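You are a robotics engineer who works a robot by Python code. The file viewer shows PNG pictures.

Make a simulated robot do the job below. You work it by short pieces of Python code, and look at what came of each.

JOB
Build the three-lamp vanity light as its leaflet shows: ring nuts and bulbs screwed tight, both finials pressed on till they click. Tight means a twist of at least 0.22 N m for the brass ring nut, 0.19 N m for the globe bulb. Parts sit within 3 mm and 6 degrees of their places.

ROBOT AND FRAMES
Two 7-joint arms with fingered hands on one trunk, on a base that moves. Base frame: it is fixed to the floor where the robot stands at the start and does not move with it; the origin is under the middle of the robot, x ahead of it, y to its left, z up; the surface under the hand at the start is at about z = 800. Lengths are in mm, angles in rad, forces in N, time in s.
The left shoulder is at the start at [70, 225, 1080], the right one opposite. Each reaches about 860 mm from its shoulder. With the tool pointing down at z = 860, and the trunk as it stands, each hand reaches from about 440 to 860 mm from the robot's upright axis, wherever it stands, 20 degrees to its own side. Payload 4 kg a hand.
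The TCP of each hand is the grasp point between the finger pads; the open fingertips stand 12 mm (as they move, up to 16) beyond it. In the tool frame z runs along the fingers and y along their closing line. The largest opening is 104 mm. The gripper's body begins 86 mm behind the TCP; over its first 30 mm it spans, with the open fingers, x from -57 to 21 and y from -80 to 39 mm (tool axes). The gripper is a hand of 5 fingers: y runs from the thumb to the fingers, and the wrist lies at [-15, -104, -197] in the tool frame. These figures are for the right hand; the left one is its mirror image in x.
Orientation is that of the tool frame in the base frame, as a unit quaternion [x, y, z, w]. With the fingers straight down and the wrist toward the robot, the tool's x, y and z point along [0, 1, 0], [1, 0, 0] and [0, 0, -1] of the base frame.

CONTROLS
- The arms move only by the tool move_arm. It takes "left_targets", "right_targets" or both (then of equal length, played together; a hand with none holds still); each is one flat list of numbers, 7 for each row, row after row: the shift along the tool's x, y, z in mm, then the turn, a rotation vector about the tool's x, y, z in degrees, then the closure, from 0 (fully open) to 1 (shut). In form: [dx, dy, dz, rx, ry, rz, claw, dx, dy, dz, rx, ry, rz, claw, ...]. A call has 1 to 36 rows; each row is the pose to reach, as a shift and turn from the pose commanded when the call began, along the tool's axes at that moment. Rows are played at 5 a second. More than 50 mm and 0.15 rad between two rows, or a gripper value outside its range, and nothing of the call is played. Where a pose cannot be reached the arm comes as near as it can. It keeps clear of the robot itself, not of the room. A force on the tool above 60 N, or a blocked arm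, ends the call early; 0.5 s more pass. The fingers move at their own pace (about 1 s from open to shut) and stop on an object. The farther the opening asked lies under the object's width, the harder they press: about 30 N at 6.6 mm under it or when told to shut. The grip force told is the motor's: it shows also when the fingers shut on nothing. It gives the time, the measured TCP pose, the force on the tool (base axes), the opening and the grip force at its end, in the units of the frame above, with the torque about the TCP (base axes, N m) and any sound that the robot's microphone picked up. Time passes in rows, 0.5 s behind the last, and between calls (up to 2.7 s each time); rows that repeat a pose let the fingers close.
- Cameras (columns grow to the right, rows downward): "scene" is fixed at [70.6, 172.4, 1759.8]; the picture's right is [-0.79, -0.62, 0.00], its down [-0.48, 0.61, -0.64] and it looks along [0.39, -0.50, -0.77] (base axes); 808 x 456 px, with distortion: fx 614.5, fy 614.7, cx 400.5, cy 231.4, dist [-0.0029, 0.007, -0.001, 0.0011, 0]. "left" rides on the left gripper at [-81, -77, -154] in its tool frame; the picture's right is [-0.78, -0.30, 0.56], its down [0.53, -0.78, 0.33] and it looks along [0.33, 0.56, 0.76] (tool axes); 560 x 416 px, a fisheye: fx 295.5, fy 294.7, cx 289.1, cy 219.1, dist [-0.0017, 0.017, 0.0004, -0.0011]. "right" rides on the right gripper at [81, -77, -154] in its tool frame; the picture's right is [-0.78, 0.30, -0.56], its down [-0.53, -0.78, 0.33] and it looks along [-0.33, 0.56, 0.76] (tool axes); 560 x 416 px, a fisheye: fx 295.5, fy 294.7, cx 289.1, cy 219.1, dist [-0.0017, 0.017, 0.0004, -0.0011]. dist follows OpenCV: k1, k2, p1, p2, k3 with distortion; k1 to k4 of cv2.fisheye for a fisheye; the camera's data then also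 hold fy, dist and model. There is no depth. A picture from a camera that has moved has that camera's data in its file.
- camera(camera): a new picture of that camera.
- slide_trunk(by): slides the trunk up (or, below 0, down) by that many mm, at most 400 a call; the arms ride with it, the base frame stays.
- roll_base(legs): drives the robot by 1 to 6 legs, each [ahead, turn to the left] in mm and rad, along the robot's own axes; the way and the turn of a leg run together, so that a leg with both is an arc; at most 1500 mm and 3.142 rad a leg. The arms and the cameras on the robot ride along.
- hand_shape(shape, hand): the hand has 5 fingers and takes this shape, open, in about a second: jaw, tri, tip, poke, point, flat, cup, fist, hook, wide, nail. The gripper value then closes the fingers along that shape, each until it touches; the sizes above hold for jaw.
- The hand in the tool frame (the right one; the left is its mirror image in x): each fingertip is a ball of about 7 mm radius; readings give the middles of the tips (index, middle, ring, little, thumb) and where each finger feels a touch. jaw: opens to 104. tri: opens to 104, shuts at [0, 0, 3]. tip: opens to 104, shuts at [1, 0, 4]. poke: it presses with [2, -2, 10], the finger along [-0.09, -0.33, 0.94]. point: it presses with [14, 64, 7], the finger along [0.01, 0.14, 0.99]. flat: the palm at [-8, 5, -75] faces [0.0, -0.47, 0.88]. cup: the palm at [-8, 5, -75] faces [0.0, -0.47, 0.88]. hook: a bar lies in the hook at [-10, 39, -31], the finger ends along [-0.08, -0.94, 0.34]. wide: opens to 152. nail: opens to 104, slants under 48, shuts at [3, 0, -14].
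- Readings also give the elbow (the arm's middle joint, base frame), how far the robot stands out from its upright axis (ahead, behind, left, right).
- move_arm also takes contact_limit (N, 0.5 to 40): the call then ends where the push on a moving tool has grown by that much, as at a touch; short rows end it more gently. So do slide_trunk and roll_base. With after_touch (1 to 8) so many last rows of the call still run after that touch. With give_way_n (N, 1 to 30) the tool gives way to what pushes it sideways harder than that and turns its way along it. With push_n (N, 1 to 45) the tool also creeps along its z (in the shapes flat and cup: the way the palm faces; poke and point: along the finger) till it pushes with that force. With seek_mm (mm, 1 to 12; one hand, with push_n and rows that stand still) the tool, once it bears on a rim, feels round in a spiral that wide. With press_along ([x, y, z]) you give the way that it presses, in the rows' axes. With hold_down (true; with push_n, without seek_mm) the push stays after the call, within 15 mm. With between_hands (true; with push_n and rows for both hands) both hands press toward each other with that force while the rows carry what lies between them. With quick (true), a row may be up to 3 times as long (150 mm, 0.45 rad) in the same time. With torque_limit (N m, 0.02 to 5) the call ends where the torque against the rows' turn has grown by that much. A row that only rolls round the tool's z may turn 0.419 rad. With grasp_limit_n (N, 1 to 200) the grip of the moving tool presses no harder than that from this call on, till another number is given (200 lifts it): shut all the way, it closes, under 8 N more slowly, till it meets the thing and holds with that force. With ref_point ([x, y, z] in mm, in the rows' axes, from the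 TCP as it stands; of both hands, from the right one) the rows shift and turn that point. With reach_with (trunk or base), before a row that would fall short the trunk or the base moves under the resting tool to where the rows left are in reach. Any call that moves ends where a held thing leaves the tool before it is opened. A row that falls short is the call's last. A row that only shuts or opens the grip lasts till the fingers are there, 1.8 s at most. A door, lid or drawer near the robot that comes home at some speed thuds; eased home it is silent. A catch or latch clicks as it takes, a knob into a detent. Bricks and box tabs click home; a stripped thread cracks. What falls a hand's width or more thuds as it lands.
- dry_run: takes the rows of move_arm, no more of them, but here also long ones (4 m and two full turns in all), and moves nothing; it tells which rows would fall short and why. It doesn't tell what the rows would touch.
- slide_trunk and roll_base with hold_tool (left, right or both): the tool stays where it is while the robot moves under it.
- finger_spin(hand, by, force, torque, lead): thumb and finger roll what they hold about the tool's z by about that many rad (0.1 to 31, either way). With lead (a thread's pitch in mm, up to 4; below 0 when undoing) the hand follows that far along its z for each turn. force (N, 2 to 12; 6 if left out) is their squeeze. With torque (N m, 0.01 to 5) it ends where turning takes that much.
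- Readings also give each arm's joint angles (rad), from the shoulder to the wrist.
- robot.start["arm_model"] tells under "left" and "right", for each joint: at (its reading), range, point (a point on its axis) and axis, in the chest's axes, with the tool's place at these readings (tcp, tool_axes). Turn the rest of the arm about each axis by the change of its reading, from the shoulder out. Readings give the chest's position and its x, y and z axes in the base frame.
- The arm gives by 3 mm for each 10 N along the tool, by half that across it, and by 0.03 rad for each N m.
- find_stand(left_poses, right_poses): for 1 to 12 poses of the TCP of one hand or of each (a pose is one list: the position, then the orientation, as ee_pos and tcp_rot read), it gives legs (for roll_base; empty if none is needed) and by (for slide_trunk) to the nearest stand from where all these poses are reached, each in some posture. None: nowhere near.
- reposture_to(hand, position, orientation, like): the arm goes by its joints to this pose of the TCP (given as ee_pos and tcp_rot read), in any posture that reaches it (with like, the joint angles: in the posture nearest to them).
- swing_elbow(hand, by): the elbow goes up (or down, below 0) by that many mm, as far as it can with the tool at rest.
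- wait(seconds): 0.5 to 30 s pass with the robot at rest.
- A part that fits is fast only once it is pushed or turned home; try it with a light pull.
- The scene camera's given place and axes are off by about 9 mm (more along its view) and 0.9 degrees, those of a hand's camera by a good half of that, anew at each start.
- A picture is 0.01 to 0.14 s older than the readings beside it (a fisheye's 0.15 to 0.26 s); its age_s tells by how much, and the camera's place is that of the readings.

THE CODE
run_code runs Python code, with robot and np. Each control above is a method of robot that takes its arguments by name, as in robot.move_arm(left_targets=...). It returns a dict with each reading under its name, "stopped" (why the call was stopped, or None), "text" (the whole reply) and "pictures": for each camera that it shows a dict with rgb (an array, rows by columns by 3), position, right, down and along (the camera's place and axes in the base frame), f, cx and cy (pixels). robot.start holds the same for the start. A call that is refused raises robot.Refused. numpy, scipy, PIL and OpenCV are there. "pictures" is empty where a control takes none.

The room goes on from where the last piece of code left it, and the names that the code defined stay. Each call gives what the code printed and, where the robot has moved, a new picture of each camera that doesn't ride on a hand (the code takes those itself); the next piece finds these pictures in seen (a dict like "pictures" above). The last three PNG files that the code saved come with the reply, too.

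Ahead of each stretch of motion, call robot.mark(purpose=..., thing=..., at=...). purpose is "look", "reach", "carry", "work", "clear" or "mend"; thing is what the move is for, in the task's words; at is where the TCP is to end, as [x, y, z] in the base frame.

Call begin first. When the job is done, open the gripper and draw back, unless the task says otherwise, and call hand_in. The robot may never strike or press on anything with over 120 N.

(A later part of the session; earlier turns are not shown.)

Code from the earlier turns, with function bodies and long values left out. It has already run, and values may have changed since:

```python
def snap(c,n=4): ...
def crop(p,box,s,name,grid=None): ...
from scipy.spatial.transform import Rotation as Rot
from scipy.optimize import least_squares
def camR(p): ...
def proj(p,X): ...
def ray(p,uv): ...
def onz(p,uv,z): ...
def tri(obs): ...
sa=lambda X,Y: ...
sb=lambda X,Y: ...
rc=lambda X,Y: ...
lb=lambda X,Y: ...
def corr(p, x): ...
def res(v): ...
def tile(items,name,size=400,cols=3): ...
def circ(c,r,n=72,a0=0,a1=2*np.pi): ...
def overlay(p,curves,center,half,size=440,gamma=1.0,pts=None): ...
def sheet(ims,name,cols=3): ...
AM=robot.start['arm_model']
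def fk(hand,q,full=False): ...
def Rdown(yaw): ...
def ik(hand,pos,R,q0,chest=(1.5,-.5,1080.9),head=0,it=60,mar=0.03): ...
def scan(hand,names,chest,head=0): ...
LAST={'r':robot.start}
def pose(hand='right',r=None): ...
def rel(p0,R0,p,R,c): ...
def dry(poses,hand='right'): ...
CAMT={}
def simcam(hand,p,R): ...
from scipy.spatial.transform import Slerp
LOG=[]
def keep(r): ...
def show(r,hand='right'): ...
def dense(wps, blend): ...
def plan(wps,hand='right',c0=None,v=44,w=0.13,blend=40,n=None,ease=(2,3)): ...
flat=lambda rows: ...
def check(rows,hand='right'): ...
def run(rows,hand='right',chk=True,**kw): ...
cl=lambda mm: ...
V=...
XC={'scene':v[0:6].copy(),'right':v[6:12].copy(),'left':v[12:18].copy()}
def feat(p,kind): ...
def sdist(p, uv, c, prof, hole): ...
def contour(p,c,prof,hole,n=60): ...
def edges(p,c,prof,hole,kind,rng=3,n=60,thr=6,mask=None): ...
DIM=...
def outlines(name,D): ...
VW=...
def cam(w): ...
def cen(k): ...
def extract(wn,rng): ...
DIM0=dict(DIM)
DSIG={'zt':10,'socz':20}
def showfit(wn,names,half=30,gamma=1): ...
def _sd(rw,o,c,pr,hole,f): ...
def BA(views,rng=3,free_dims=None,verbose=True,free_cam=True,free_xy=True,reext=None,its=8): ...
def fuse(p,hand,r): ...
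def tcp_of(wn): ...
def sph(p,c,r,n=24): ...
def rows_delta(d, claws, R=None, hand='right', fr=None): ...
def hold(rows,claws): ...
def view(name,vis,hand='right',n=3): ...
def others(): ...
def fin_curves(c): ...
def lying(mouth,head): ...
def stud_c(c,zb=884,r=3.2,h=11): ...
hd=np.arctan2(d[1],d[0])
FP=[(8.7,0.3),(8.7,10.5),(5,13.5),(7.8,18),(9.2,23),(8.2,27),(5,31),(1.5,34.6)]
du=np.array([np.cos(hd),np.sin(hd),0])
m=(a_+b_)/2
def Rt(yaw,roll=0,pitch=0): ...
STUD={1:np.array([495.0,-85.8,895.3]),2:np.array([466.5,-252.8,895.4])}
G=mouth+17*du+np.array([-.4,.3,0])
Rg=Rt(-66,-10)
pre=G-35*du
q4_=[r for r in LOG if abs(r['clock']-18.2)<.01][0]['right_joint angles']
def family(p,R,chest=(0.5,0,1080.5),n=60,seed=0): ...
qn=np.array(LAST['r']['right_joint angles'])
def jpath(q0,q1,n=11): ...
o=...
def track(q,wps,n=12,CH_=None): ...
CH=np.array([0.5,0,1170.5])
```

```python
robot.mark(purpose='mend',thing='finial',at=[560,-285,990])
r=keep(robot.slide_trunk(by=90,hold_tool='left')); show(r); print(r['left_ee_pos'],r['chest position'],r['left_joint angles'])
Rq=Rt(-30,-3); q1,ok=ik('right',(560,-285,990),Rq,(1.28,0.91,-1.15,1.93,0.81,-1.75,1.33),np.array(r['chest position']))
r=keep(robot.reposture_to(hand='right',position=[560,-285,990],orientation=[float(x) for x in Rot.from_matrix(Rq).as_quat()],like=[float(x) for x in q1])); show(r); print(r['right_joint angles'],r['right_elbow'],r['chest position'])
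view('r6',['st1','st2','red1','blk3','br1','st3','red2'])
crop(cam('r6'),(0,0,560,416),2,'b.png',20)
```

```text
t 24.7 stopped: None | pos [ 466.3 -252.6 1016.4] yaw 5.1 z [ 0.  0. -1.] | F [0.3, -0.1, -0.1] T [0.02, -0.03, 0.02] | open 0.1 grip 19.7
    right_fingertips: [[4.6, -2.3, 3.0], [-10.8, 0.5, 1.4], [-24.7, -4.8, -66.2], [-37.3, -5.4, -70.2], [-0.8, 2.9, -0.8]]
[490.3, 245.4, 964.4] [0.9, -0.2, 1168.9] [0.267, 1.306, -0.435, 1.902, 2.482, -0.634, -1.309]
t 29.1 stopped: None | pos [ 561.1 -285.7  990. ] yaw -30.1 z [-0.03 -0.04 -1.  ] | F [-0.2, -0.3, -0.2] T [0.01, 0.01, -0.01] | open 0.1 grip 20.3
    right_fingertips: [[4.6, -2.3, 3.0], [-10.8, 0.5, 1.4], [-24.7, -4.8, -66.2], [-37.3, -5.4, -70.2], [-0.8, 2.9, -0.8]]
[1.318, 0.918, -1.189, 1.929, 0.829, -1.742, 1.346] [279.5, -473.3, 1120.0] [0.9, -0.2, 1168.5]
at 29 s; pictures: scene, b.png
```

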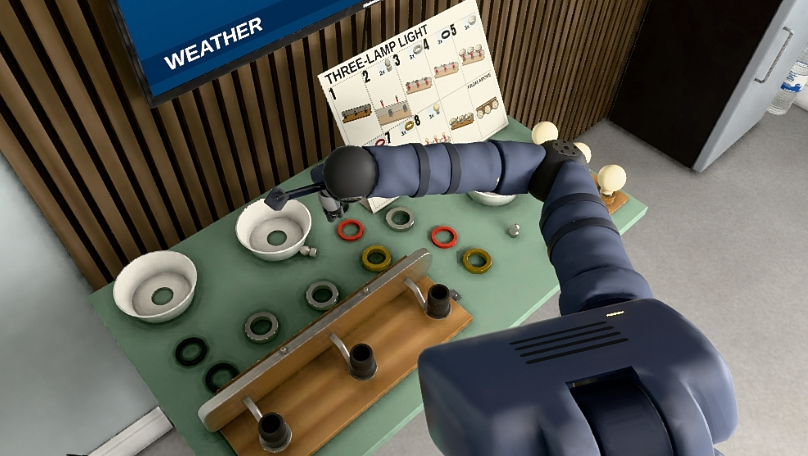

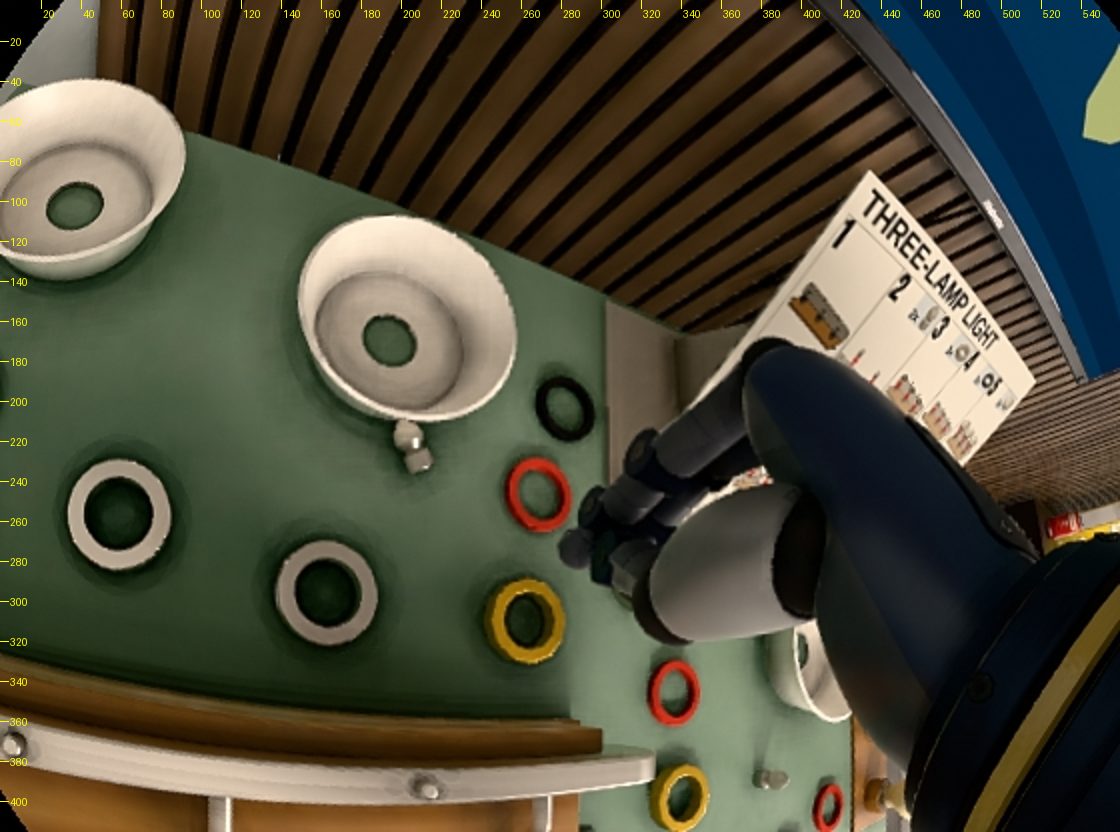

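```python
view('r6',['st1','st2','red1','blk3','br1','red2','br2','red3','sh1','sh2'])
view('l2',['sh1','sh2','blk1','red1','soc1'],'left')
BA(list(VW),3,reext=['r6','l2'],verbose=False); BA(list(VW),2,reext=['r6','l2'],verbose=1)
LV='l2'
def others():
    qs=dict(cam('s1')); qs['rgb']=snap('scene',3)['rgb']
    ql=dict(cam(LV)); ql['rgb']=snap('left',3)['rgb']
    for q_ in (qs,ql):
        for k in [k for k in q_ if k.startswith('_f')]: del q_[k]
    return qs,ql
q=cam('r6'); qs,ql=others(); zt=DIM['zt']; print(tcp_of('r6')[0])
print(tri([(q,(203.8,216.7)),(cam('r5'),(317.3,189.3)),(qs,(304.3,249.9))]),tri([(q,(209,228.7)),(cam('r5'),(317.7,200.3)),(qs,(312.7,251.8))]))
mouth=np.array([637.6,-298.3,zt+9])
sheet([overlay(q,lying(mouth,hd),m,20,440,gamma=.7),overlay(cam('r5'),lying(mouth,hd),m,20,440,gamma=.7),overlay(qs,lying(mouth,hd),m,15,440)],'a.png')
```

```text
scene [-0.54  0.39 -0.66] [ 3.58 -5.53 -5.54] sd [1.92 1.77 2.4 ]
right [ 0.23 -0.56  0.25] [-3.45  0.79 -2.47] sd [1.11 1.34 1.5 ]
left [-0.31  0.5  -0.57] [ 1.9  -3.01 -1.77] sd [1.75 1.25 1.43]
r5 [ 0.01 -0.06  0.14] [-0.24 -0.05  0.53] med|e| 0.22
r6 [-0.11 -0.18 -0.02] [-0.38  0.36  0.45] med|e| 0.2
l2 [-0.09  0.08 -0.  ] [ 0.35  0.3  -0.09] med|e| 0.23
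{'zt': 797.3, 'blkRo': 26.3, 'blkRi': 18.1, 'blkh': 7.3, 'redRo': 25.5, 'redRi': 19.2, 'redh': 8.3, 'brRo': 26.8, 'brRi': 19.0, 'brh': 12.3, 'stRo': 28.9, 'stRi': 19.2, 'sth': 11.6, 'shRo': 73.2, 'shh': 46.9, 'shRi': 20.9, 'sht': 4.5, 'socz': 901.9, 'socRi': 13.3, 'socRo': 17.8, 'shRb': 55.2}
{'blk1': [661.3, -10.0], 'blk2': [580.4, -10.7], 'blk3': [694.7, -421.6], 'st1': [600.3, -120.3], 'st2': [559.5, -235.6], 'st3': [564.5, -473.6], 'red1': [626.3, -389.2], 'red2': [468.3, -493.8], 'red3': [290.6, -699.1], 'br1': [540.0, -367.0], 'br2': [383.3, -484.9], 'br3': [262.0, -622.0], 'sh1': [793.9, -51.0], 'sh2': [728.4, -282.0], 'sh3': [472.1, -674.0], 'soc1': [419.7, 12.1], 'soc2': [391.6, -155.8], 'soc3': [363.7, -323.9]}
[ 560.29 -284.69  989.01]
(array([ 660.81, -291.93,  804.29]), [array([-0.6,  0.1]), array([0.9, 0.5]), array([-0.2,  0.2])]) (array([ 645.58, -299.25,  803.47]), [array([-0.3,  0.2]), array([0.7, 0.5]), array([-0.4,  0.1])])
at 29 s; pictures: a.png
```

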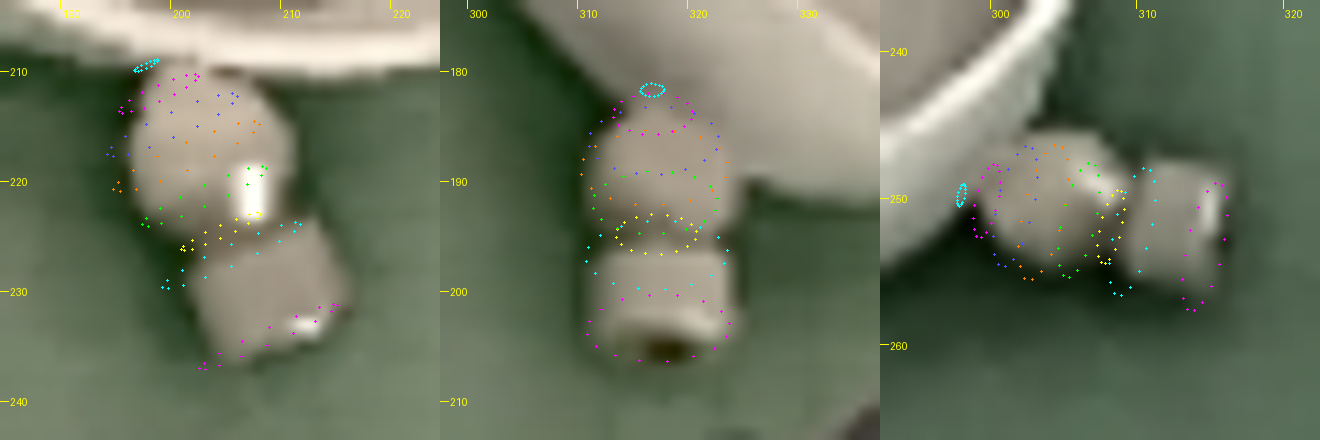

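```python
a_=onz(q,(203.8,216.7),zt+9)[0]; b_=onz(q,(209,228.7),zt+9)[0]; print(a_,b_)
d=a_-b_; hd=np.arctan2(d[1],d[0]); print(np.degrees(hd)); hd=np.radians(25); du=np.array([np.cos(hd),np.sin(hd),0])
G=a_-6.5*du; G[2]=817; print(G)
Rg=Rt(-65,-10); pre=G-32*du
off=pose()[0]-tcp_of('r6')[0]; print(off)
robot.mark(purpose='mend',thing='finial',at=list(map(float,G)))
rows=plan([(pre+off+[0,0,45],Rg,cl(50)),(pre+off,Rg,cl(48)),(pre+off+5*du,Rg,cl(48))],blend=[30,8],v=35,w=.11)
r=run(rows,grasp_limit_n=5)
rows=rows_delta(27*du,[cl(48)]*6)
r=run(rows,contact_limit=6)
view('r7',['red1','br1','red2'])
qs,ql=others(); q=cam('r7'); pp,RR=tcp_of('r7'); tips=np.array(LAST['r']['right_fingertips'])@RR.T+pp
crop(q,(0,0,560,416),2,'b.png',20)
sheet([overlay(q_,[sph(q_,t_,7) for t_ in tips[[0,4,1]]]+[[pp]],pp,h,440,gamma=.7) for q_,h in((q,65),(qs,34),(ql,30))],'a.png')
```

```text
[ 660.27 -292.03  806.34] [ 644.99 -298.57  806.34]
23.16882547545695
[ 654.38 -294.78  817.  ]
[ 0.81 -1.01  0.99]
t 31.4 stopped: None | pos [ 628.7 -302.7  818.6] yaw -64.8 z [-0.16 -0.08 -0.98] | F [-0.9, 0.6, 0.9] T [0.0, 0.0, 0.0] | open 46.4 grip 0.0
    right_fingertips: [[8.8, 31.2, 3.4], [-8.1, 30.8, 4.2], [-24.1, -7.4, -55.0], [-36.2, -8.2, -62.1], [-0.2, -32.1, 3.1]]
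    right joints allow a turn about the tool's z of: [0.698, -2.618]
t 33.2 stopped: None | pos [ 654.3 -295.   818.5] yaw -65.0 z [-0.15 -0.07 -0.98] | F [-2.0, -0.8, 0.0] T [-0.02, -0.02, -0.05] | open 47.0 grip 0.2
    right_fingertips: [[8.8, 31.2, 3.4], [-8.1, 30.8, 4.2], [-24.1, -7.4, -55.0], [-36.2, -8.2, -62.1], [-0.2, -32.1, 3.1]]
    right_touch: [[17.0, 39.7, -33.2], -, -, -, -]
    right joints allow a turn about the tool's z of: [0.524, -2.269]
at 33 s; pictures: scene, b.png, a.png
```

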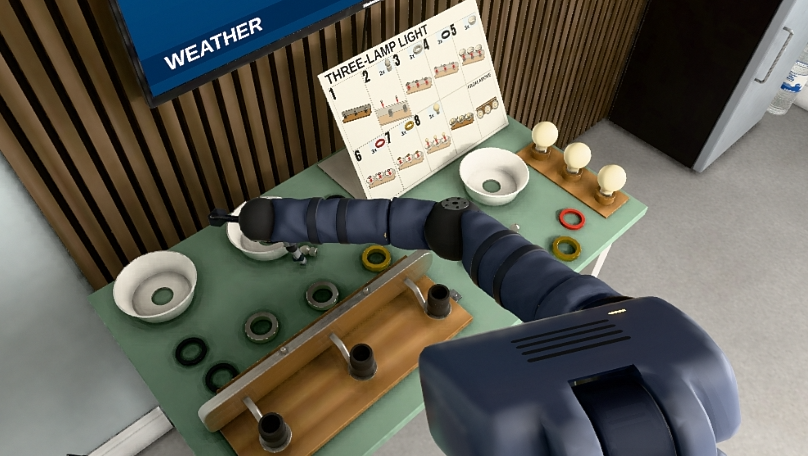

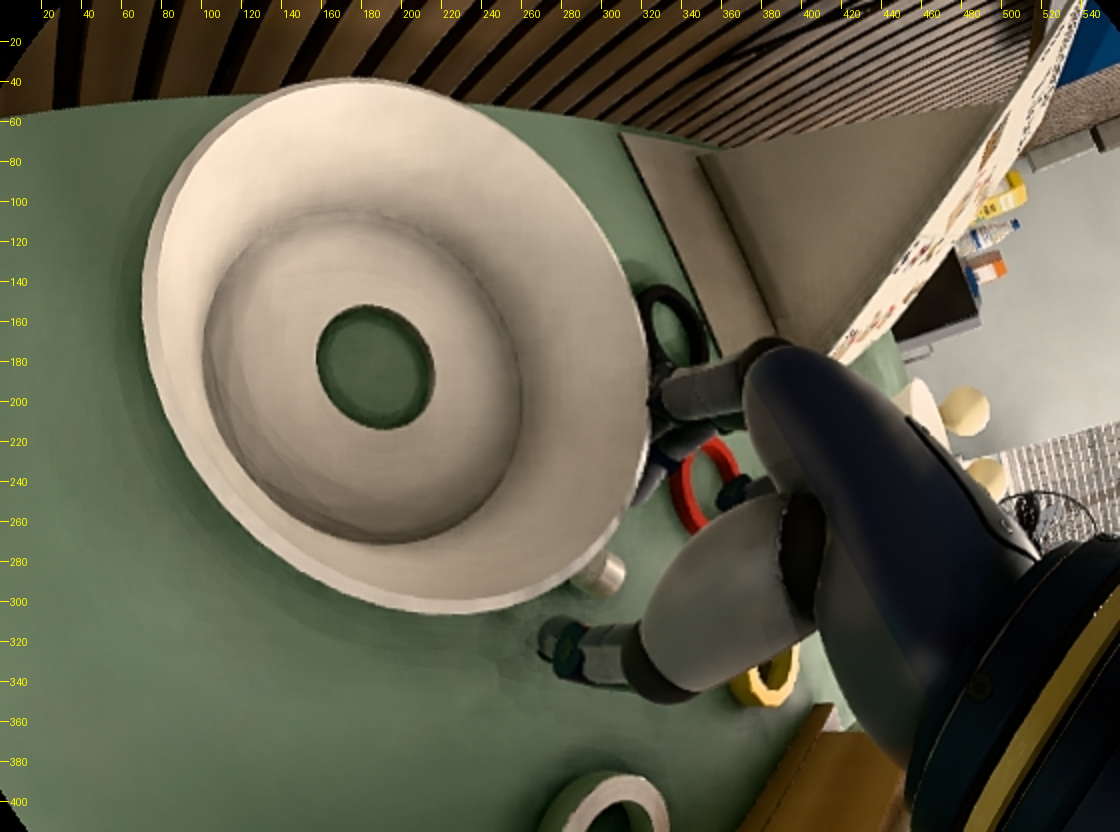

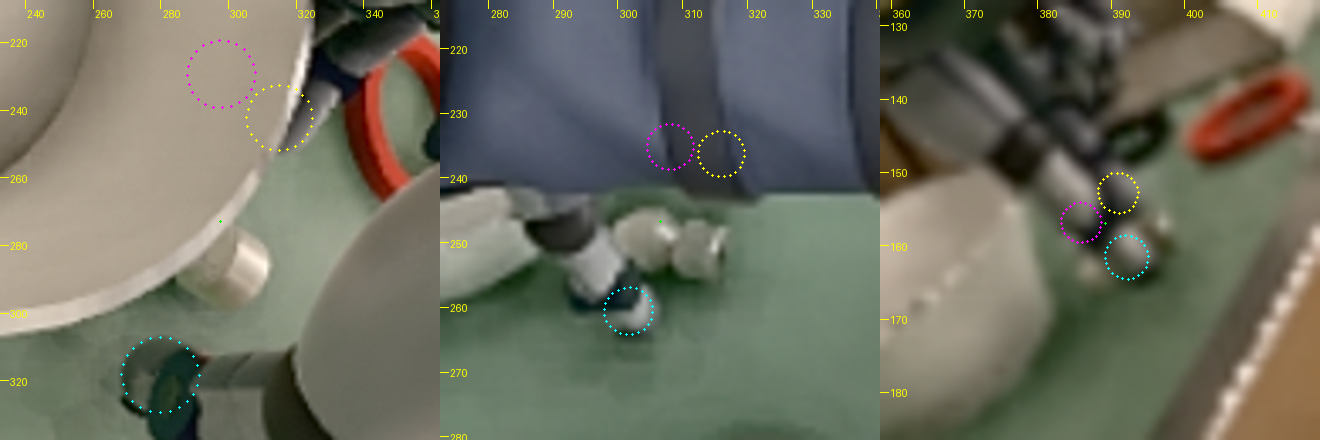

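```python
mouth=b_-5.5*du
view('r7',['br1']); q=cam('r7'); pp,RR=tcp_of('r7')
qs,ql=others()
sheet([overlay(q,lying(mouth,hd),m,26,440,gamma=.7),overlay(qs,lying(mouth,hd),m,15,440),overlay(ql,lying(mouth,hd),m,15,440)],'a.png')
print(pp,RR.T@(mouth+17*du-pp),RR.T@(mouth-pp))
```

```text
[ 654.07 -294.21  818.59] [ 3.5   0.07 11.83] [-13.24   0.09  14.75]
at 33 s; pictures: a.png
```

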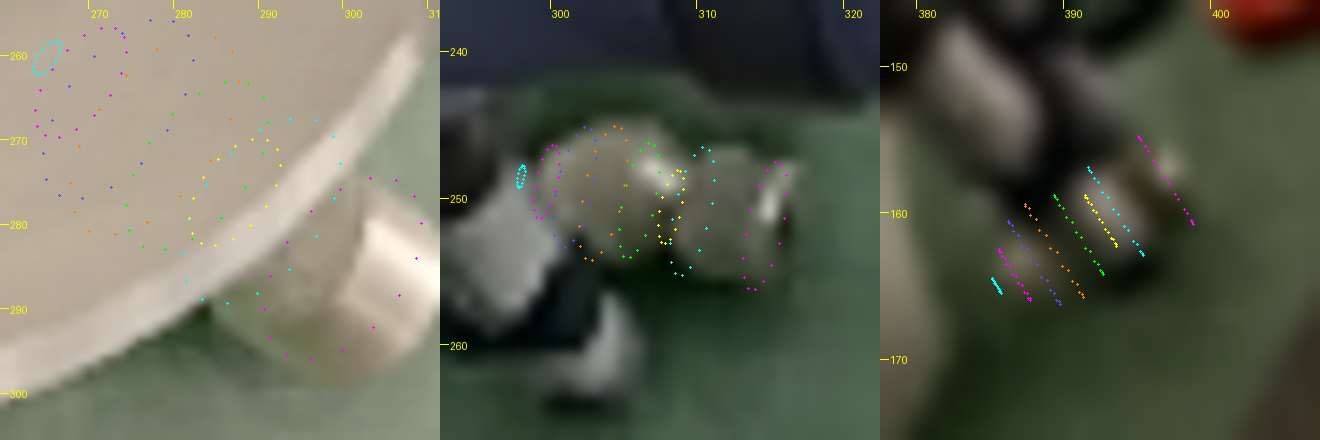

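```python
robot.mark(purpose='mend',thing='finial',at=[654,-295,812])
rows=rows_delta([0,0,-12],[cl(48)]*8,fr=np.linspace(0,1,9)[1:])
r=run(rows,contact_limit=2)
```

```text
t 34.9 stopped: stopped in row 6 (right hand): the force on the tool changed by as much as was asked; the commanded pose now lies on the row's line, as far along as the tool got | pos [ 654.1 -296.   814.7] yaw -65.2 z [-0.15 -0.08 -0.99] | F [-0.9, -0.8, 1.4] T [-0.05, -0.08, -0.04] | open 48.1 grip 0.1
    right_fingertips: [[8.8, 31.2, 3.4], [-8.1, 30.8, 4.2], [-24.1, -7.4, -55.0], [-36.2, -8.2, -62.1], [-0.2, -32.1, 3.1]]
    right_touch: [[17.7, 39.7, -36.6], -, -, -, -]
    right joints allow a turn about the tool's z of: [0.524, -2.269]
    stopped in row 6 (right hand): the force on the tool changed by as much as was asked; the commanded pose now lies on the row's line, as far along as the tool got
at 35 s; pictures: scene
```

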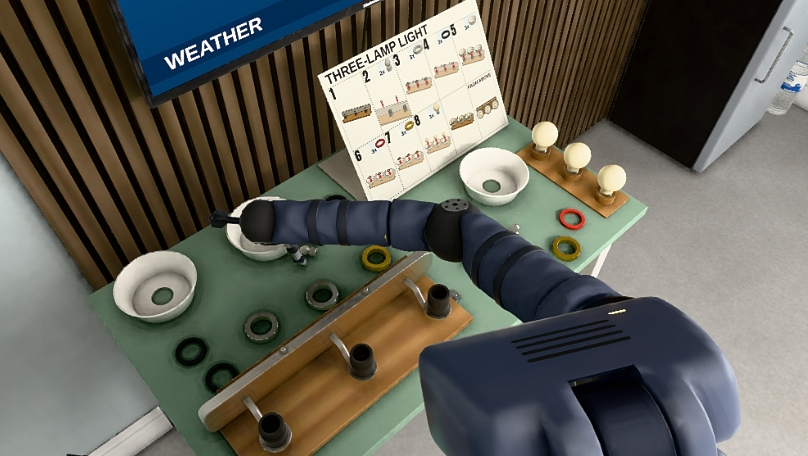

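```python
Rn=pose()[1]; dn_=[float(x) for x in Rn.T@np.array([0,0,-1.])]
r=run([[0,0,0,0,0,0,cl(48)]]*6,push_n=4.5,press_along=dn_); print(r.get('right_mean force'))
```

```text
t 36.3 stopped: None | pos [ 654.2 -295.5  814.2] yaw -65.0 z [-0.15 -0.08 -0.99] | F [0.7, -1.4, 3.6] T [-0.08, -0.15, -0.01] | open 48.3 grip 0.1
    right_fingertips: [[8.8, 31.2, 3.4], [-8.1, 30.8, 4.2], [-24.1, -7.4, -55.0], [-36.2, -8.2, -62.1], [-0.2, -32.1, 3.1]]
    right_touch: [[13.2, 33.0, 11.8], -, -, -, -]
    right joints allow a turn about the tool's z of: [0.524, -2.269]
[-0.36, -0.86, 3.42]
at 36 s; pictures: scene
```

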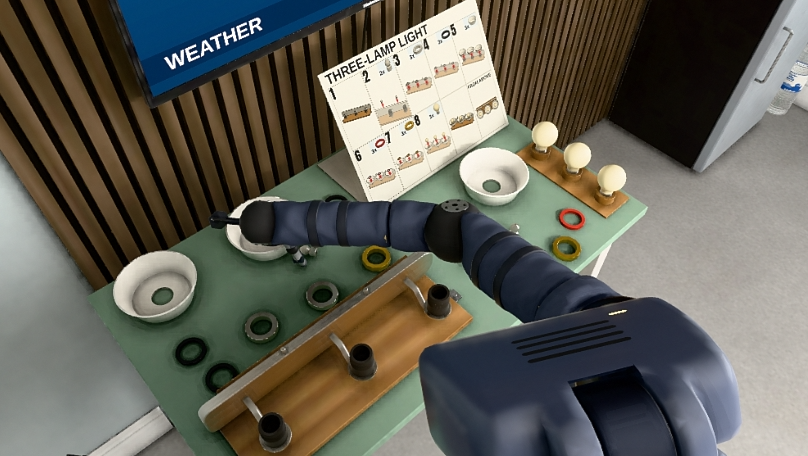

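```python
rows=hold(rows_delta([0,0,0.9],[cl(48)]),[1,1,1])
r=run(rows,grasp_limit_n=5)
view('r8',['br1'])
qs,ql=others(); q=cam('r8'); pp,RR=tcp_of('r8'); tips=np.array(LAST['r']['right_fingertips'])@RR.T+pp
sheet([overlay(q_,[sph(q_,t_,7) for t_ in tips[[0,4,1]]]+[[pp]],pp,h,440,gamma=.7) for q_,h in((q,45),(qs,20),(ql,20))],'a.png')
```

```text
t 38.7 stopped: None | pos [ 654.  -295.2  814.1] yaw -65.1 z [-0.15 -0.08 -0.99] | F [0.4, 0.0, 3.2] T [-0.01, -0.06, 0.03] | open 12.0 grip 4.3
    right_fingertips: [[9.2, 9.3, 3.4], [-9.0, 8.3, 2.9], [-25.0, -7.0, -58.0], [-35.1, -7.8, -63.5], [-0.4, -17.3, 3.0]]
    right_touch: [[10.6, 6.9, 8.3], [-8.0, 2.9, 5.0], -, -, [1.4, -12.4, 3.3]]
    right joints allow a turn about the tool's z of: [0.524, -2.269]
at 39 s; pictures: scene, a.png
```

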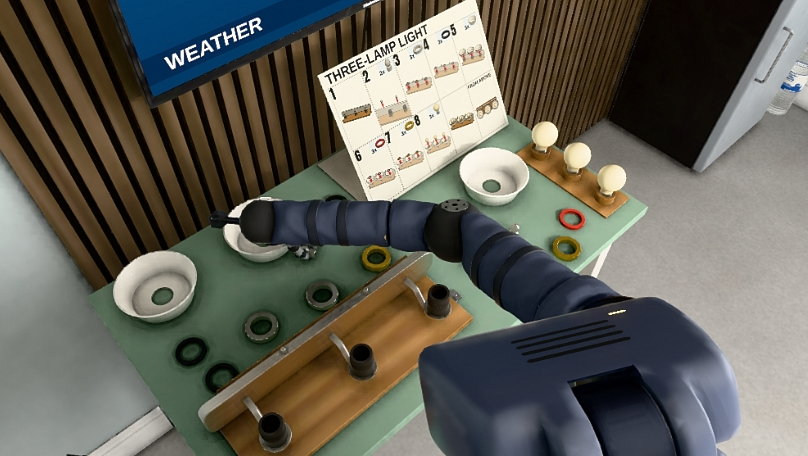

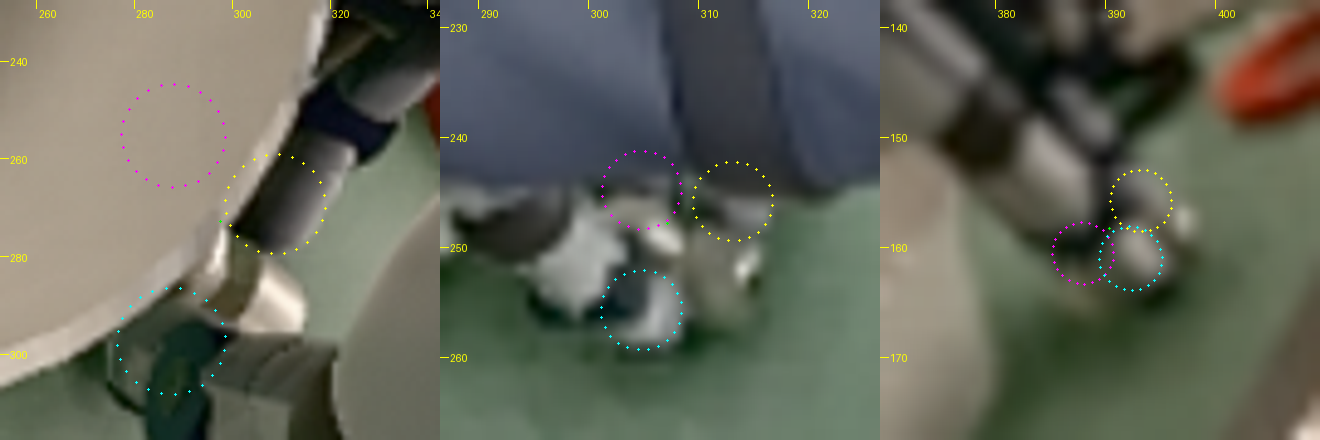

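```python
robot.mark(purpose='mend',thing='finial',at=[640,-302,826])
rows=[list(Rn.T@np.array(d))+[0,0,0,1] for d in ([0,0,2],[-1,-.5,5],[-6,-3,9],[-12,-6,11],[-15,-7,12])]
r=run(rows)
r=keep(robot.wait(seconds=1.0)); show(r)
view('r8',['br1','red1','blk3'])
qs,ql=others(); q=cam('r8'); pp,RR=tcp_of('r8'); tips=np.array(LAST['r']['right_fingertips'])@RR.T+pp
sheet([overlay(q_,[sph(q_,t_,7) for t_ in tips[[0,4,1]]]+[[pp]],pp,h,440,gamma=.7) for q_,h in((q,45),(qs,20),(ql,20))],'a.png')
```

```text
t 40.1 stopped: None | pos [ 639.9 -301.6  823.5] yaw -65.2 z [-0.15 -0.07 -0.98] | F [0.2, 0.1, 0.4] T [0.04, -0.03, -0.01] | open 10.5 grip 2.9
    right_fingertips: [[9.2, 9.3, 3.4], [-9.2, 9.3, 2.8], [-25.2, -4.4, -62.9], [-37.0, -6.9, -68.4], [-0.4, -18.1, 3.0]]
    right_touch: [[8.0, 5.6, 4.2], [-7.6, 2.5, 6.3], -, -, [1.2, -13.2, 3.4]]
    right joints allow a turn about the tool's z of: [0.698, -2.443]
t 41.1 stopped: None | pos [ 640.  -301.7  823.5] yaw -65.1 z [-0.15 -0.07 -0.98] | F [1.0, -0.6, -0.2] T [-0.01, -0.01, -0.03] | open 10.5 grip 3.3
    right_fingertips: [[9.2, 9.3, 3.4], [-9.2, 9.3, 2.8], [-25.2, -4.4, -62.9], [-37.0, -6.9, -68.4], [-0.4, -18.1, 3.0]]
    right_touch: [[8.7, 5.3, 3.8], [-7.6, 3.6, 5.1], -, -, [1.4, -12.9, 5.1]]
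at 41 s; pictures: scene, a.png
```

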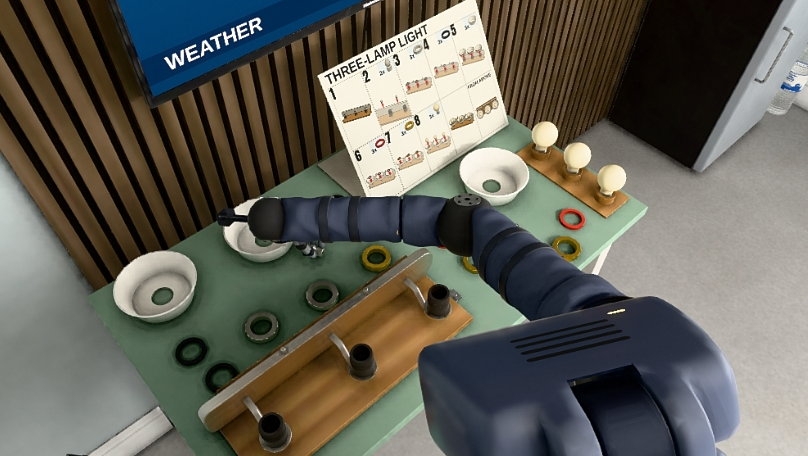

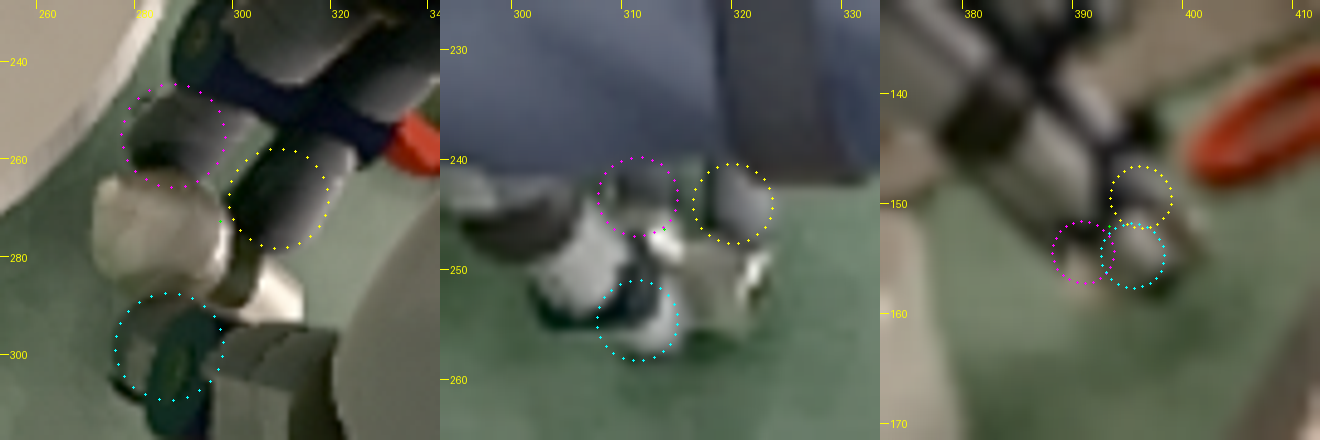

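```python
DIM0['zt']=800.1; DSIG['zt']=0.3
VW['r7']['vis']=[]; del VW['r7']
BA(list(VW),3,reext=['r8'],verbose=False); BA(list(VW),2,verbose=2)
def handcam(p):
    # the hand camera in the tool frame
    q=dict(p); t,M=CAMT['right']; q['position']=t.copy(); q['right'],q['down'],q['along']=M.T
    return corr(q,XC['right'])
hc=handcam(VW['r8']['p'])
def rev(base,ax,prof,n=20):
    ax=np.array(ax,float); ax/=np.linalg.norm(ax); a=np.cross(ax,[0.1,1,0.05]); a/=np.linalg.norm(a); b=np.cross(ax,a); t=np.linspace(0,2*np.pi,n,endpoint=False)[:,None]
    return [np.array(base)+ax*z+r_*(np.cos(t)*a+np.sin(t)*b) for r_,z in prof]
tp=np.array(LAST['r']['right_fingertips'])
ax=np.array([np.cos(np.radians(10)),0.03,-np.sin(np.radians(10))]); mo=np.array([-15,-5,8.5])
hb=handcam(V['r1b']); tb=np.array([[0.4,29.8,4.3],[0.1,-30.7,3.5]])
sheet([overlay(hc,rev(mo,ax,FP),[0,-4,5],32,660,gamma=.7),overlay(hc,[sph(hc,t_,7) for t_ in tp[[0,1,4]]],[0,-4,5],32,660,gamma=.7),overlay(hb,[sph(hb,t_,7) for t_ in tb],tb[0],20,660,gamma=.7),overlay(hb,[sph(hb,t_,7) for t_ in tb],tb[1],20,660,gamma=.7)],'a.png',2)
```

```text
scene [-0.53  0.39 -0.66] [ 2.07 -6.31 -7.37] sd [1.77 1.54 1.93]
right [ 0.24 -0.57  0.24] [-3.01 -1.48 -4.43] sd [0.71 0.78 0.8 ]
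left [-0.29  0.5  -0.57] [-0.59 -3.63 -2.53] sd [1.08 0.96 1.18]
S0 [0. 0. 0.] [ 0. -0.  0.] med|e| 0.14
s1 [-0. -0. -0.] [-0.  0. -0.] med|e| 0.21
R0 [ 0.01  0.08 -0.  ] [0.34 0.15 0.71] med|e| 0.15
L0 [ 0.09 -0.03 -0.06] [-0.31 -0.4  -0.21] med|e| 0.2
r1 [ 0.03  0.06 -0.04] [ 0.31 -0.12 -0.82] med|e| 0.12
l1 [-0.05  0.03 -0.02] [-0.04  0.01  0.15] med|e| 0.22
r2 [-0.01  0.03  0.02] [-0.03  0.26 -0.51] med|e| 0.12
r3 [-0.02 -0.01  0.01] [ 0.14 -0.3  -0.03] med|e| 0.11
r4 [ 0.12  0.03 -0.03] [-0.17 -0.57 -0.41] med|e| 0.11
r5 [ 0.   -0.05  0.15] [-0.2  -0.02  0.6 ] med|e| 0.24
r6 [-0.16 -0.2  -0.03] [-0.46  0.9  -0.02] med|e| 0.2
l2 [-0.08  0.08 -0.  ] [ 0.31  0.19 -0.08] med|e| 0.25
r8 [ 0.06 -0.03 -0.04] [-0.1  -0.39  0.25] med|e| 0.16
{'zt': 800.0, 'blkRo': 26.2, 'blkRi': 18.1, 'blkh': 7.3, 'redRo': 25.5, 'redRi': 19.1, 'redh': 8.3, 'brRo': 26.8, 'brRi': 19.0, 'brh': 12.3, 'stRo': 28.9, 'stRi': 19.2, 'sth': 11.6, 'shRo': 73.1, 'shh': 46.8, 'shRi': 20.9, 'sht': 4.4, 'socz': 904.4, 'socRi': 13.3, 'socRo': 17.8, 'shRb': 55.1}
{'blk1': [661.8, -8.6], 'blk2': [580.9, -9.3], 'blk3': [695.1, -419.9], 'st1': [600.9, -118.8], 'st2': [560.1, -234.0], 'st3': [565.1, -471.9], 'red1': [626.9, -387.5], 'red2': [468.9, -492.1], 'red3': [291.3, -697.2], 'br1': [540.5, -365.3], 'br2': [383.9, -483.2], 'br3': [262.8, -620.2], 'sh1': [794.3, -49.6], 'sh2': [728.8, -280.4], 'sh3': [472.7, -672.2], 'soc1': [420.3, 13.5], 'soc2': [392.3, -154.2], 'soc3': [364.4, -322.3]}
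at 41 s; pictures: a.png
```

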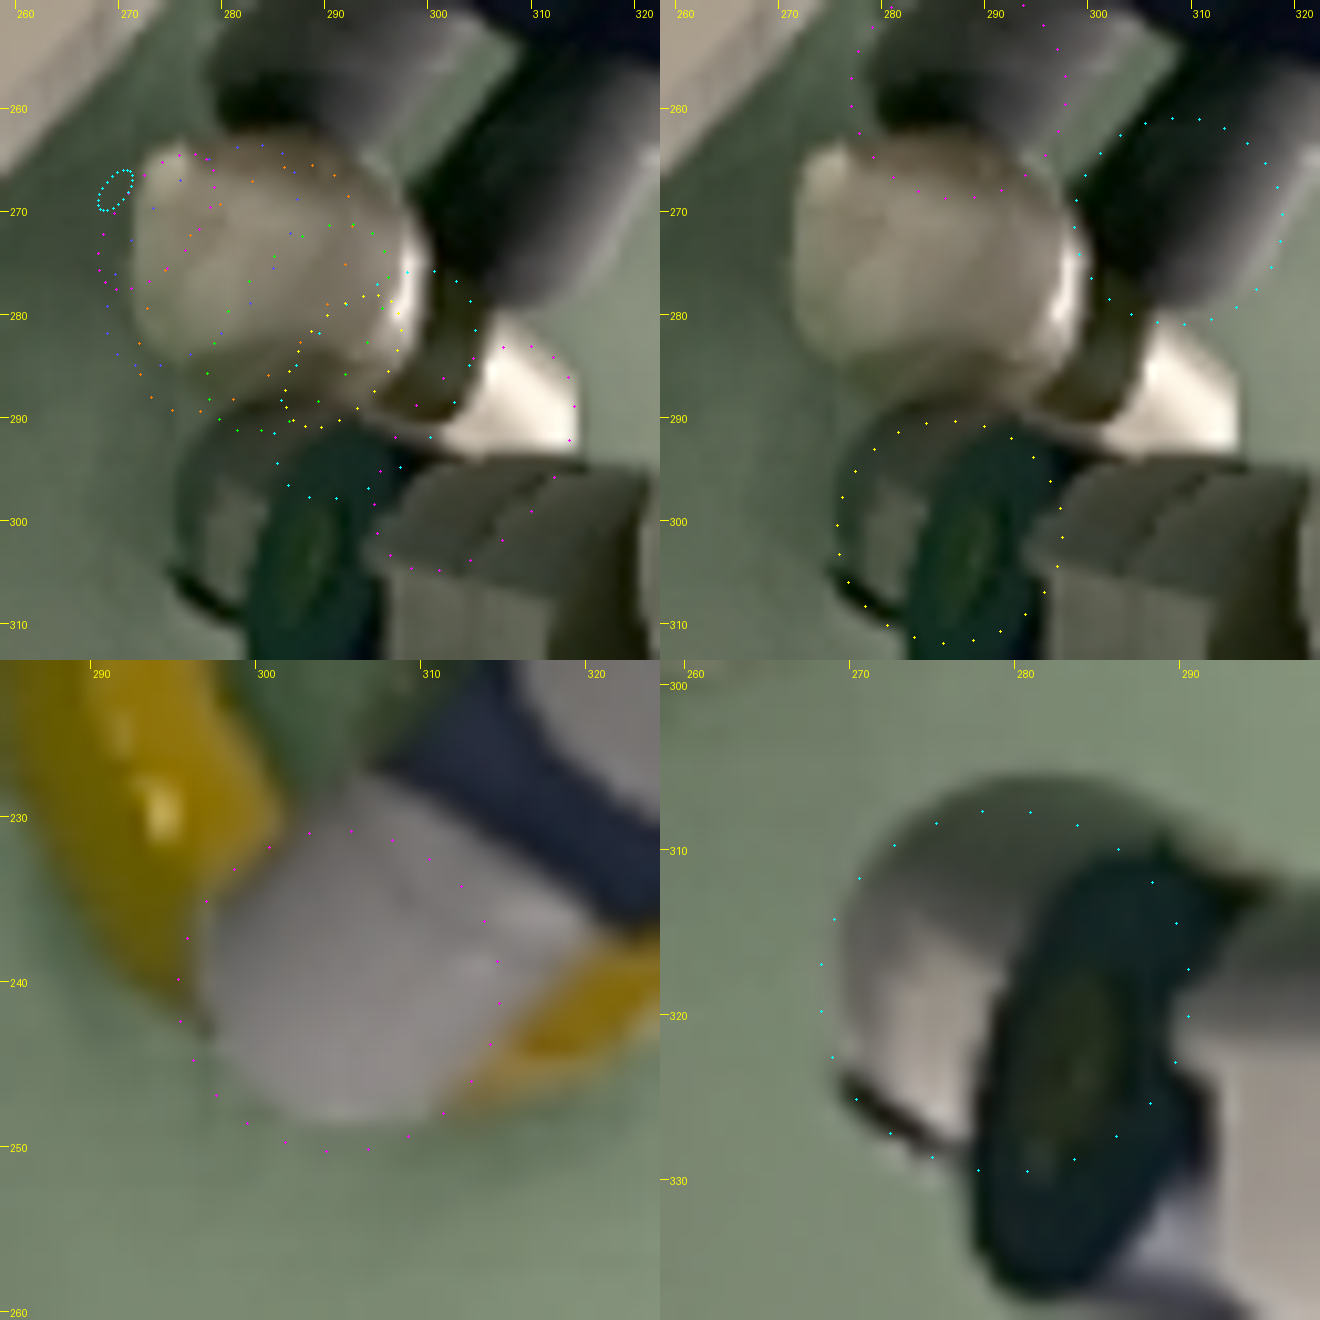

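```python
from scipy.spatial import ConvexHull
BULGE=[(9.2*np.cos(a),22.5+9.2*np.sin(a)) for a in np.radians([-60,-45,-30,-15,0,15,30])]+[(1.7,34.2)]
BASEP=[(8.2,0),(8.7,.6),(8.7,10.3),(8.0,11.2)]
FP=BASEP+BULGE
def hull_d(p,base,ax,prof,uv):
    U=proj(p,np.concatenate(rev(base,ax,prof,48))); h=ConvexHull(U); return (np.array(uv)@h.equations[:,:2].T+h.equations[:,2]).max(1)
# check the profile on the standing finial (view r3)
c3=onz(cam('r3'),[(270.0,283.0)],800+34.2)[0]; c3[2]=800; print(c3)
bp=[(271.3,275),(271.5,281),(272.5,265),(276,263.3),(283,262),(290,263),(296,268),(299.5,274),(276,286),(281,289)]
sp=[(307,279.7),(311,282.5),(314.3,287),(314.3,293)]
def ff(x):
    ax=np.array([1,x[3],x[4]]); ax/=np.linalg.norm(ax); mo=x[:3]
    r=list(hull_d(hc,mo,ax,BULGE,bp)/.5)+list(hull_d(hc,mo,ax,BASEP,sp)/.5)
    for t_ in ([8.3,5.4,4.0],[-7.6,3.1,5.6],[1.3,-13,4.2]):
        w=np.array(t_)-mo; r.append((np.linalg.norm(w-ax*(w@ax))-8.7)/.8)
    r+=[(x[4]+.176)/.08,(x[2]-8.3)/2]
    return r
o=least_squares(ff,[-15,-5,8.5,.03,-.176]); print(o.x,np.round(o.fun,1))
mo=o.x[:3]; ax=np.array([1,o.x[3],o.x[4]]); ax/=np.linalg.norm(ax); print(mo,ax)
sheet([overlay(hc,rev(mo,ax,FP),[0,-4,5],32,660,gamma=.7),overlay(cam('r3'),rev(c3,[0,0,1],FP),c3+[0,0,16],22,660,gamma=.7)],'a.png',2)
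for nm,obs in {1:[('S0',(282.7,348.6)),('L0',(461.4,329.6)),('R0',(51.8,84.0)),('r5',(118.8,119.3)),('l1',(417.8,142.8))],2:[('S0',(365.7,289)),('R0',(117.7,151.3)),('r5',(275.7,282.8))]}.items():
    STUD[nm],e=tri([(cam(w),uv) for w,uv in obs]); print(STUD[nm],e)
def align(R,a,b):
    # least turn of R so that its tool vector a points along b
    u=R@a; k=np.cross(u,b); s_=np.linalg.norm(k)
    return Rot.from_rotvec(k/max(s_,1e-12)*np.arctan2(s_,u@b)).as_matrix()@R
Rs=align(Rt(55,80),ax,np.array([0,0,1.])); ps=STUD[1]+[0,0,10]-Rs@mo; print(ps,Rs)
wps=[((622,-300,880),Rt(-55,-3),1),((590,-220,935),Rt(0,35),1),(ps+[22,-20,28],Rt(50,72),1),(ps,Rs,1)]
rows=plan(wps,v=30,w=.12,blend=[60,80,30]); print(len(rows),check(rows))
CH=np.array(LAST['r']['chest position']); track(LAST['r']['right_joint angles'],[(p,R) for p,R,_ in wps]);
```

```text
[ 267.84 -513.33  800.  ]
[-14.77  -5.78   7.56   0.11  -0.24] [-0.2  0.9 -0.3 -0.6  0.7 -0.1 -1.   0.8 -1.1 -0.6 -0.8  0.9 -0.1 -0.1  0.2 -0.8  0.3 -0.8 -0.4]
[-14.77  -5.78   7.56] [ 0.97  0.11 -0.23]
[495.48 -85.49 897.74] [array([ 0.3, -0.3]), array([0.3, 0.1]), array([-0.3,  0. ]), array([-0.3, -0. ]), array([-0.5,  0.4])]
[ 466.91 -252.44  898.08] [array([-0.3, -0.1]), array([-0.2,  0.2]), array([0.3, 0.2])]
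[500.99 -84.41 924.39] [[-0.25  0.57 -0.78]
 [ 0.05  0.82  0.58]
 [ 0.97  0.11 -0.23]]
24 (True, 'every row is in reach')
True [ 622 -300  880] [ 1.17  0.68 -1.25  1.49  0.62 -1.73  1.64] elbow [ 321. -417. 1073.] wrist [ 558. -217. 1078.]
True [ 590 -220  935] [ 0.97  1.07 -1.04  1.75  1.35 -0.75  0.79] elbow [ 220. -506. 1081.] wrist [ 486. -345. 1088.]
True [ 523. -104.  952.] [ 0.93  0.59 -0.9   1.1   2.31 -1.44 -0.17] elbow [ 305. -395. 1013.] wrist [ 603. -308.  999.]
True [501. -84. 924.] [ 0.86  0.5  -0.89  1.01  2.37 -1.52 -0.32] elbow [ 305. -369.  988.] wrist [ 600. -284.  944.]
at 41 s; pictures: scene, a.png
```

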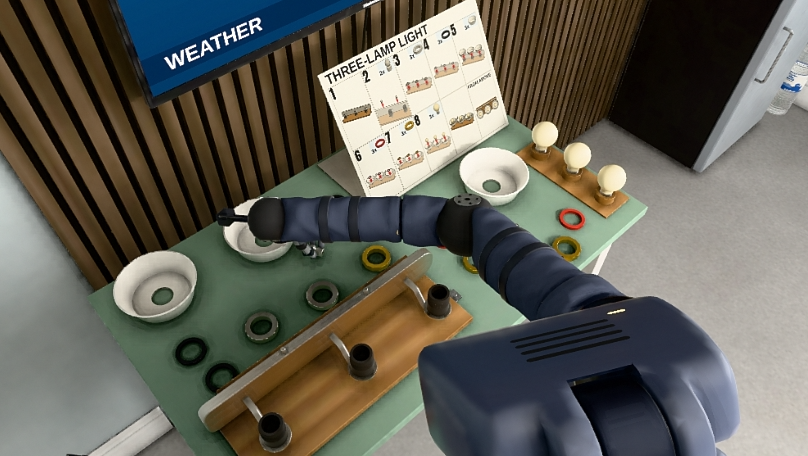

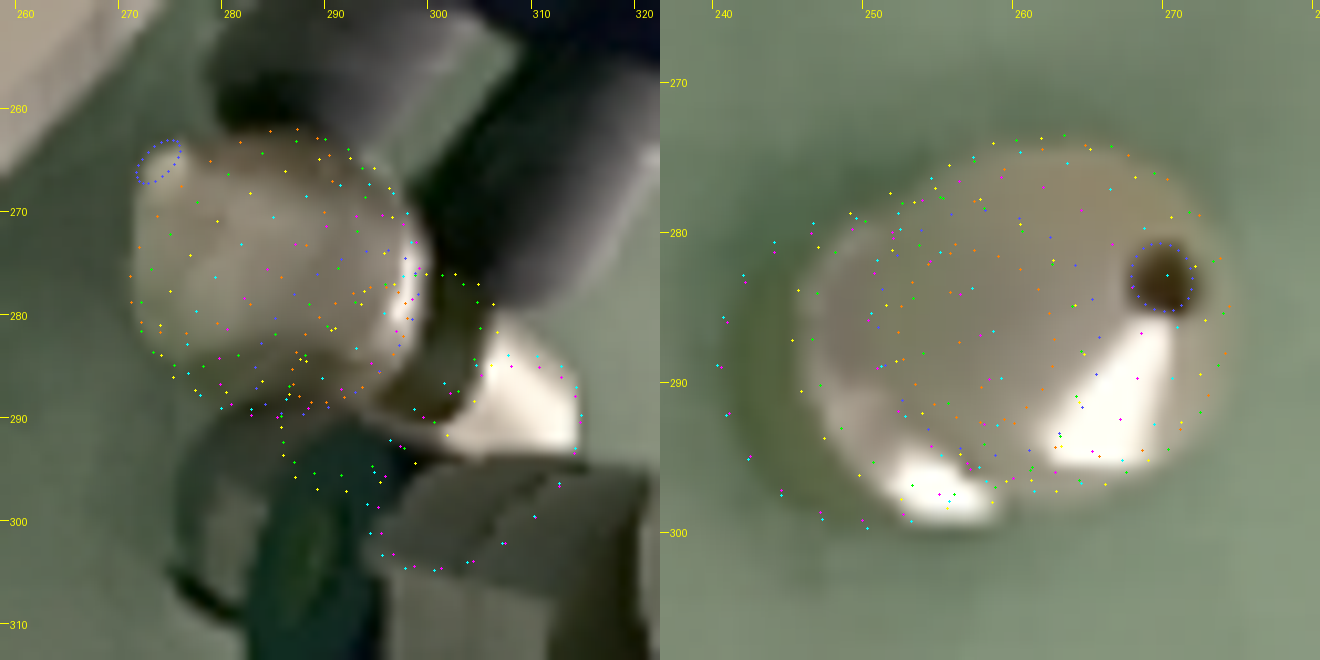

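```python
robot.mark(purpose='carry',thing='finial',at=list(map(float,ps)))
r=run(rows); print(r['right_joint angles'],r['right_elbow'])
```

```text
t 46.3 stopped: None | pos [500.2 -86.9 926.5] yaw 55.4 z [-0.79  0.57 -0.23] | F [0.1, -0.5, -0.3] T [0.01, 0.0, -0.01] | open 10.2 grip 4.8
    right_fingertips: [[9.2, 9.3, 3.4], [-7.3, 7.4, 3.2], [-24.6, -4.7, -62.7], [-37.2, -6.7, -68.8], [-0.1, -17.3, 2.6]]
    right_touch: [[8.9, 4.6, 3.9], [-6.7, 2.2, 5.9], -, -, [2.2, -11.9, 3.2]]
    right joints allow a turn about the tool's z of: [2.269, -0.698]
[0.846, 0.487, -0.84, 1.012, 2.33, -1.541, -0.304] [304.1, -366.4, 983.7]
at 46 s; pictures: scene
```

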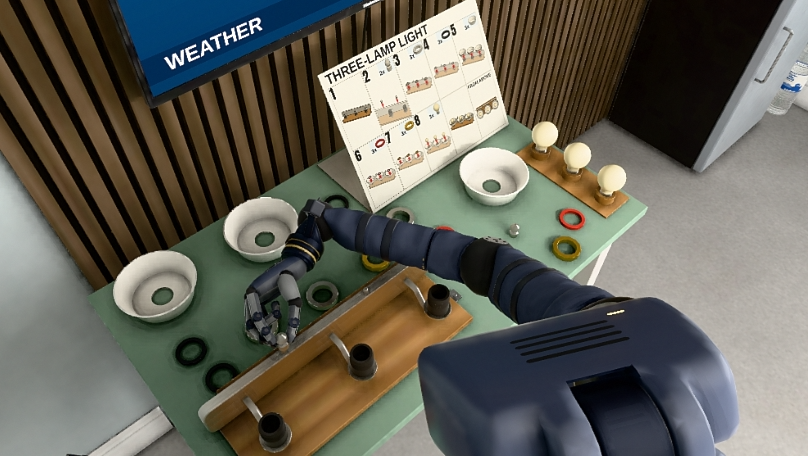

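```python
view('r9',['soc1','soc2','blk1','blk2'])
qs,ql=others(); q=cam('r9'); pp,RR=tcp_of('r9')
def stud_c(c): return [circ(c-[0,0,11],3.3,12),circ(c-[0,0,1.5],3.3,12),circ(c,2.2,12)]
crop(q,(0,0,560,416),2,'b.png',20)
cv=rev(pp+RR@mo,RR@ax,[FP[1],FP[2],FP[8],FP[-1]])+stud_c(STUD[1])
sheet([overlay(q_,c_,STUD[1]+[0,0,15],h,440,gamma=.8) for c_ in (cv,[]) for q_,h in((q,40),(qs,22),(ql,24))],'a.png')
```

```text
at 46 s; pictures: b.png, a.png
```

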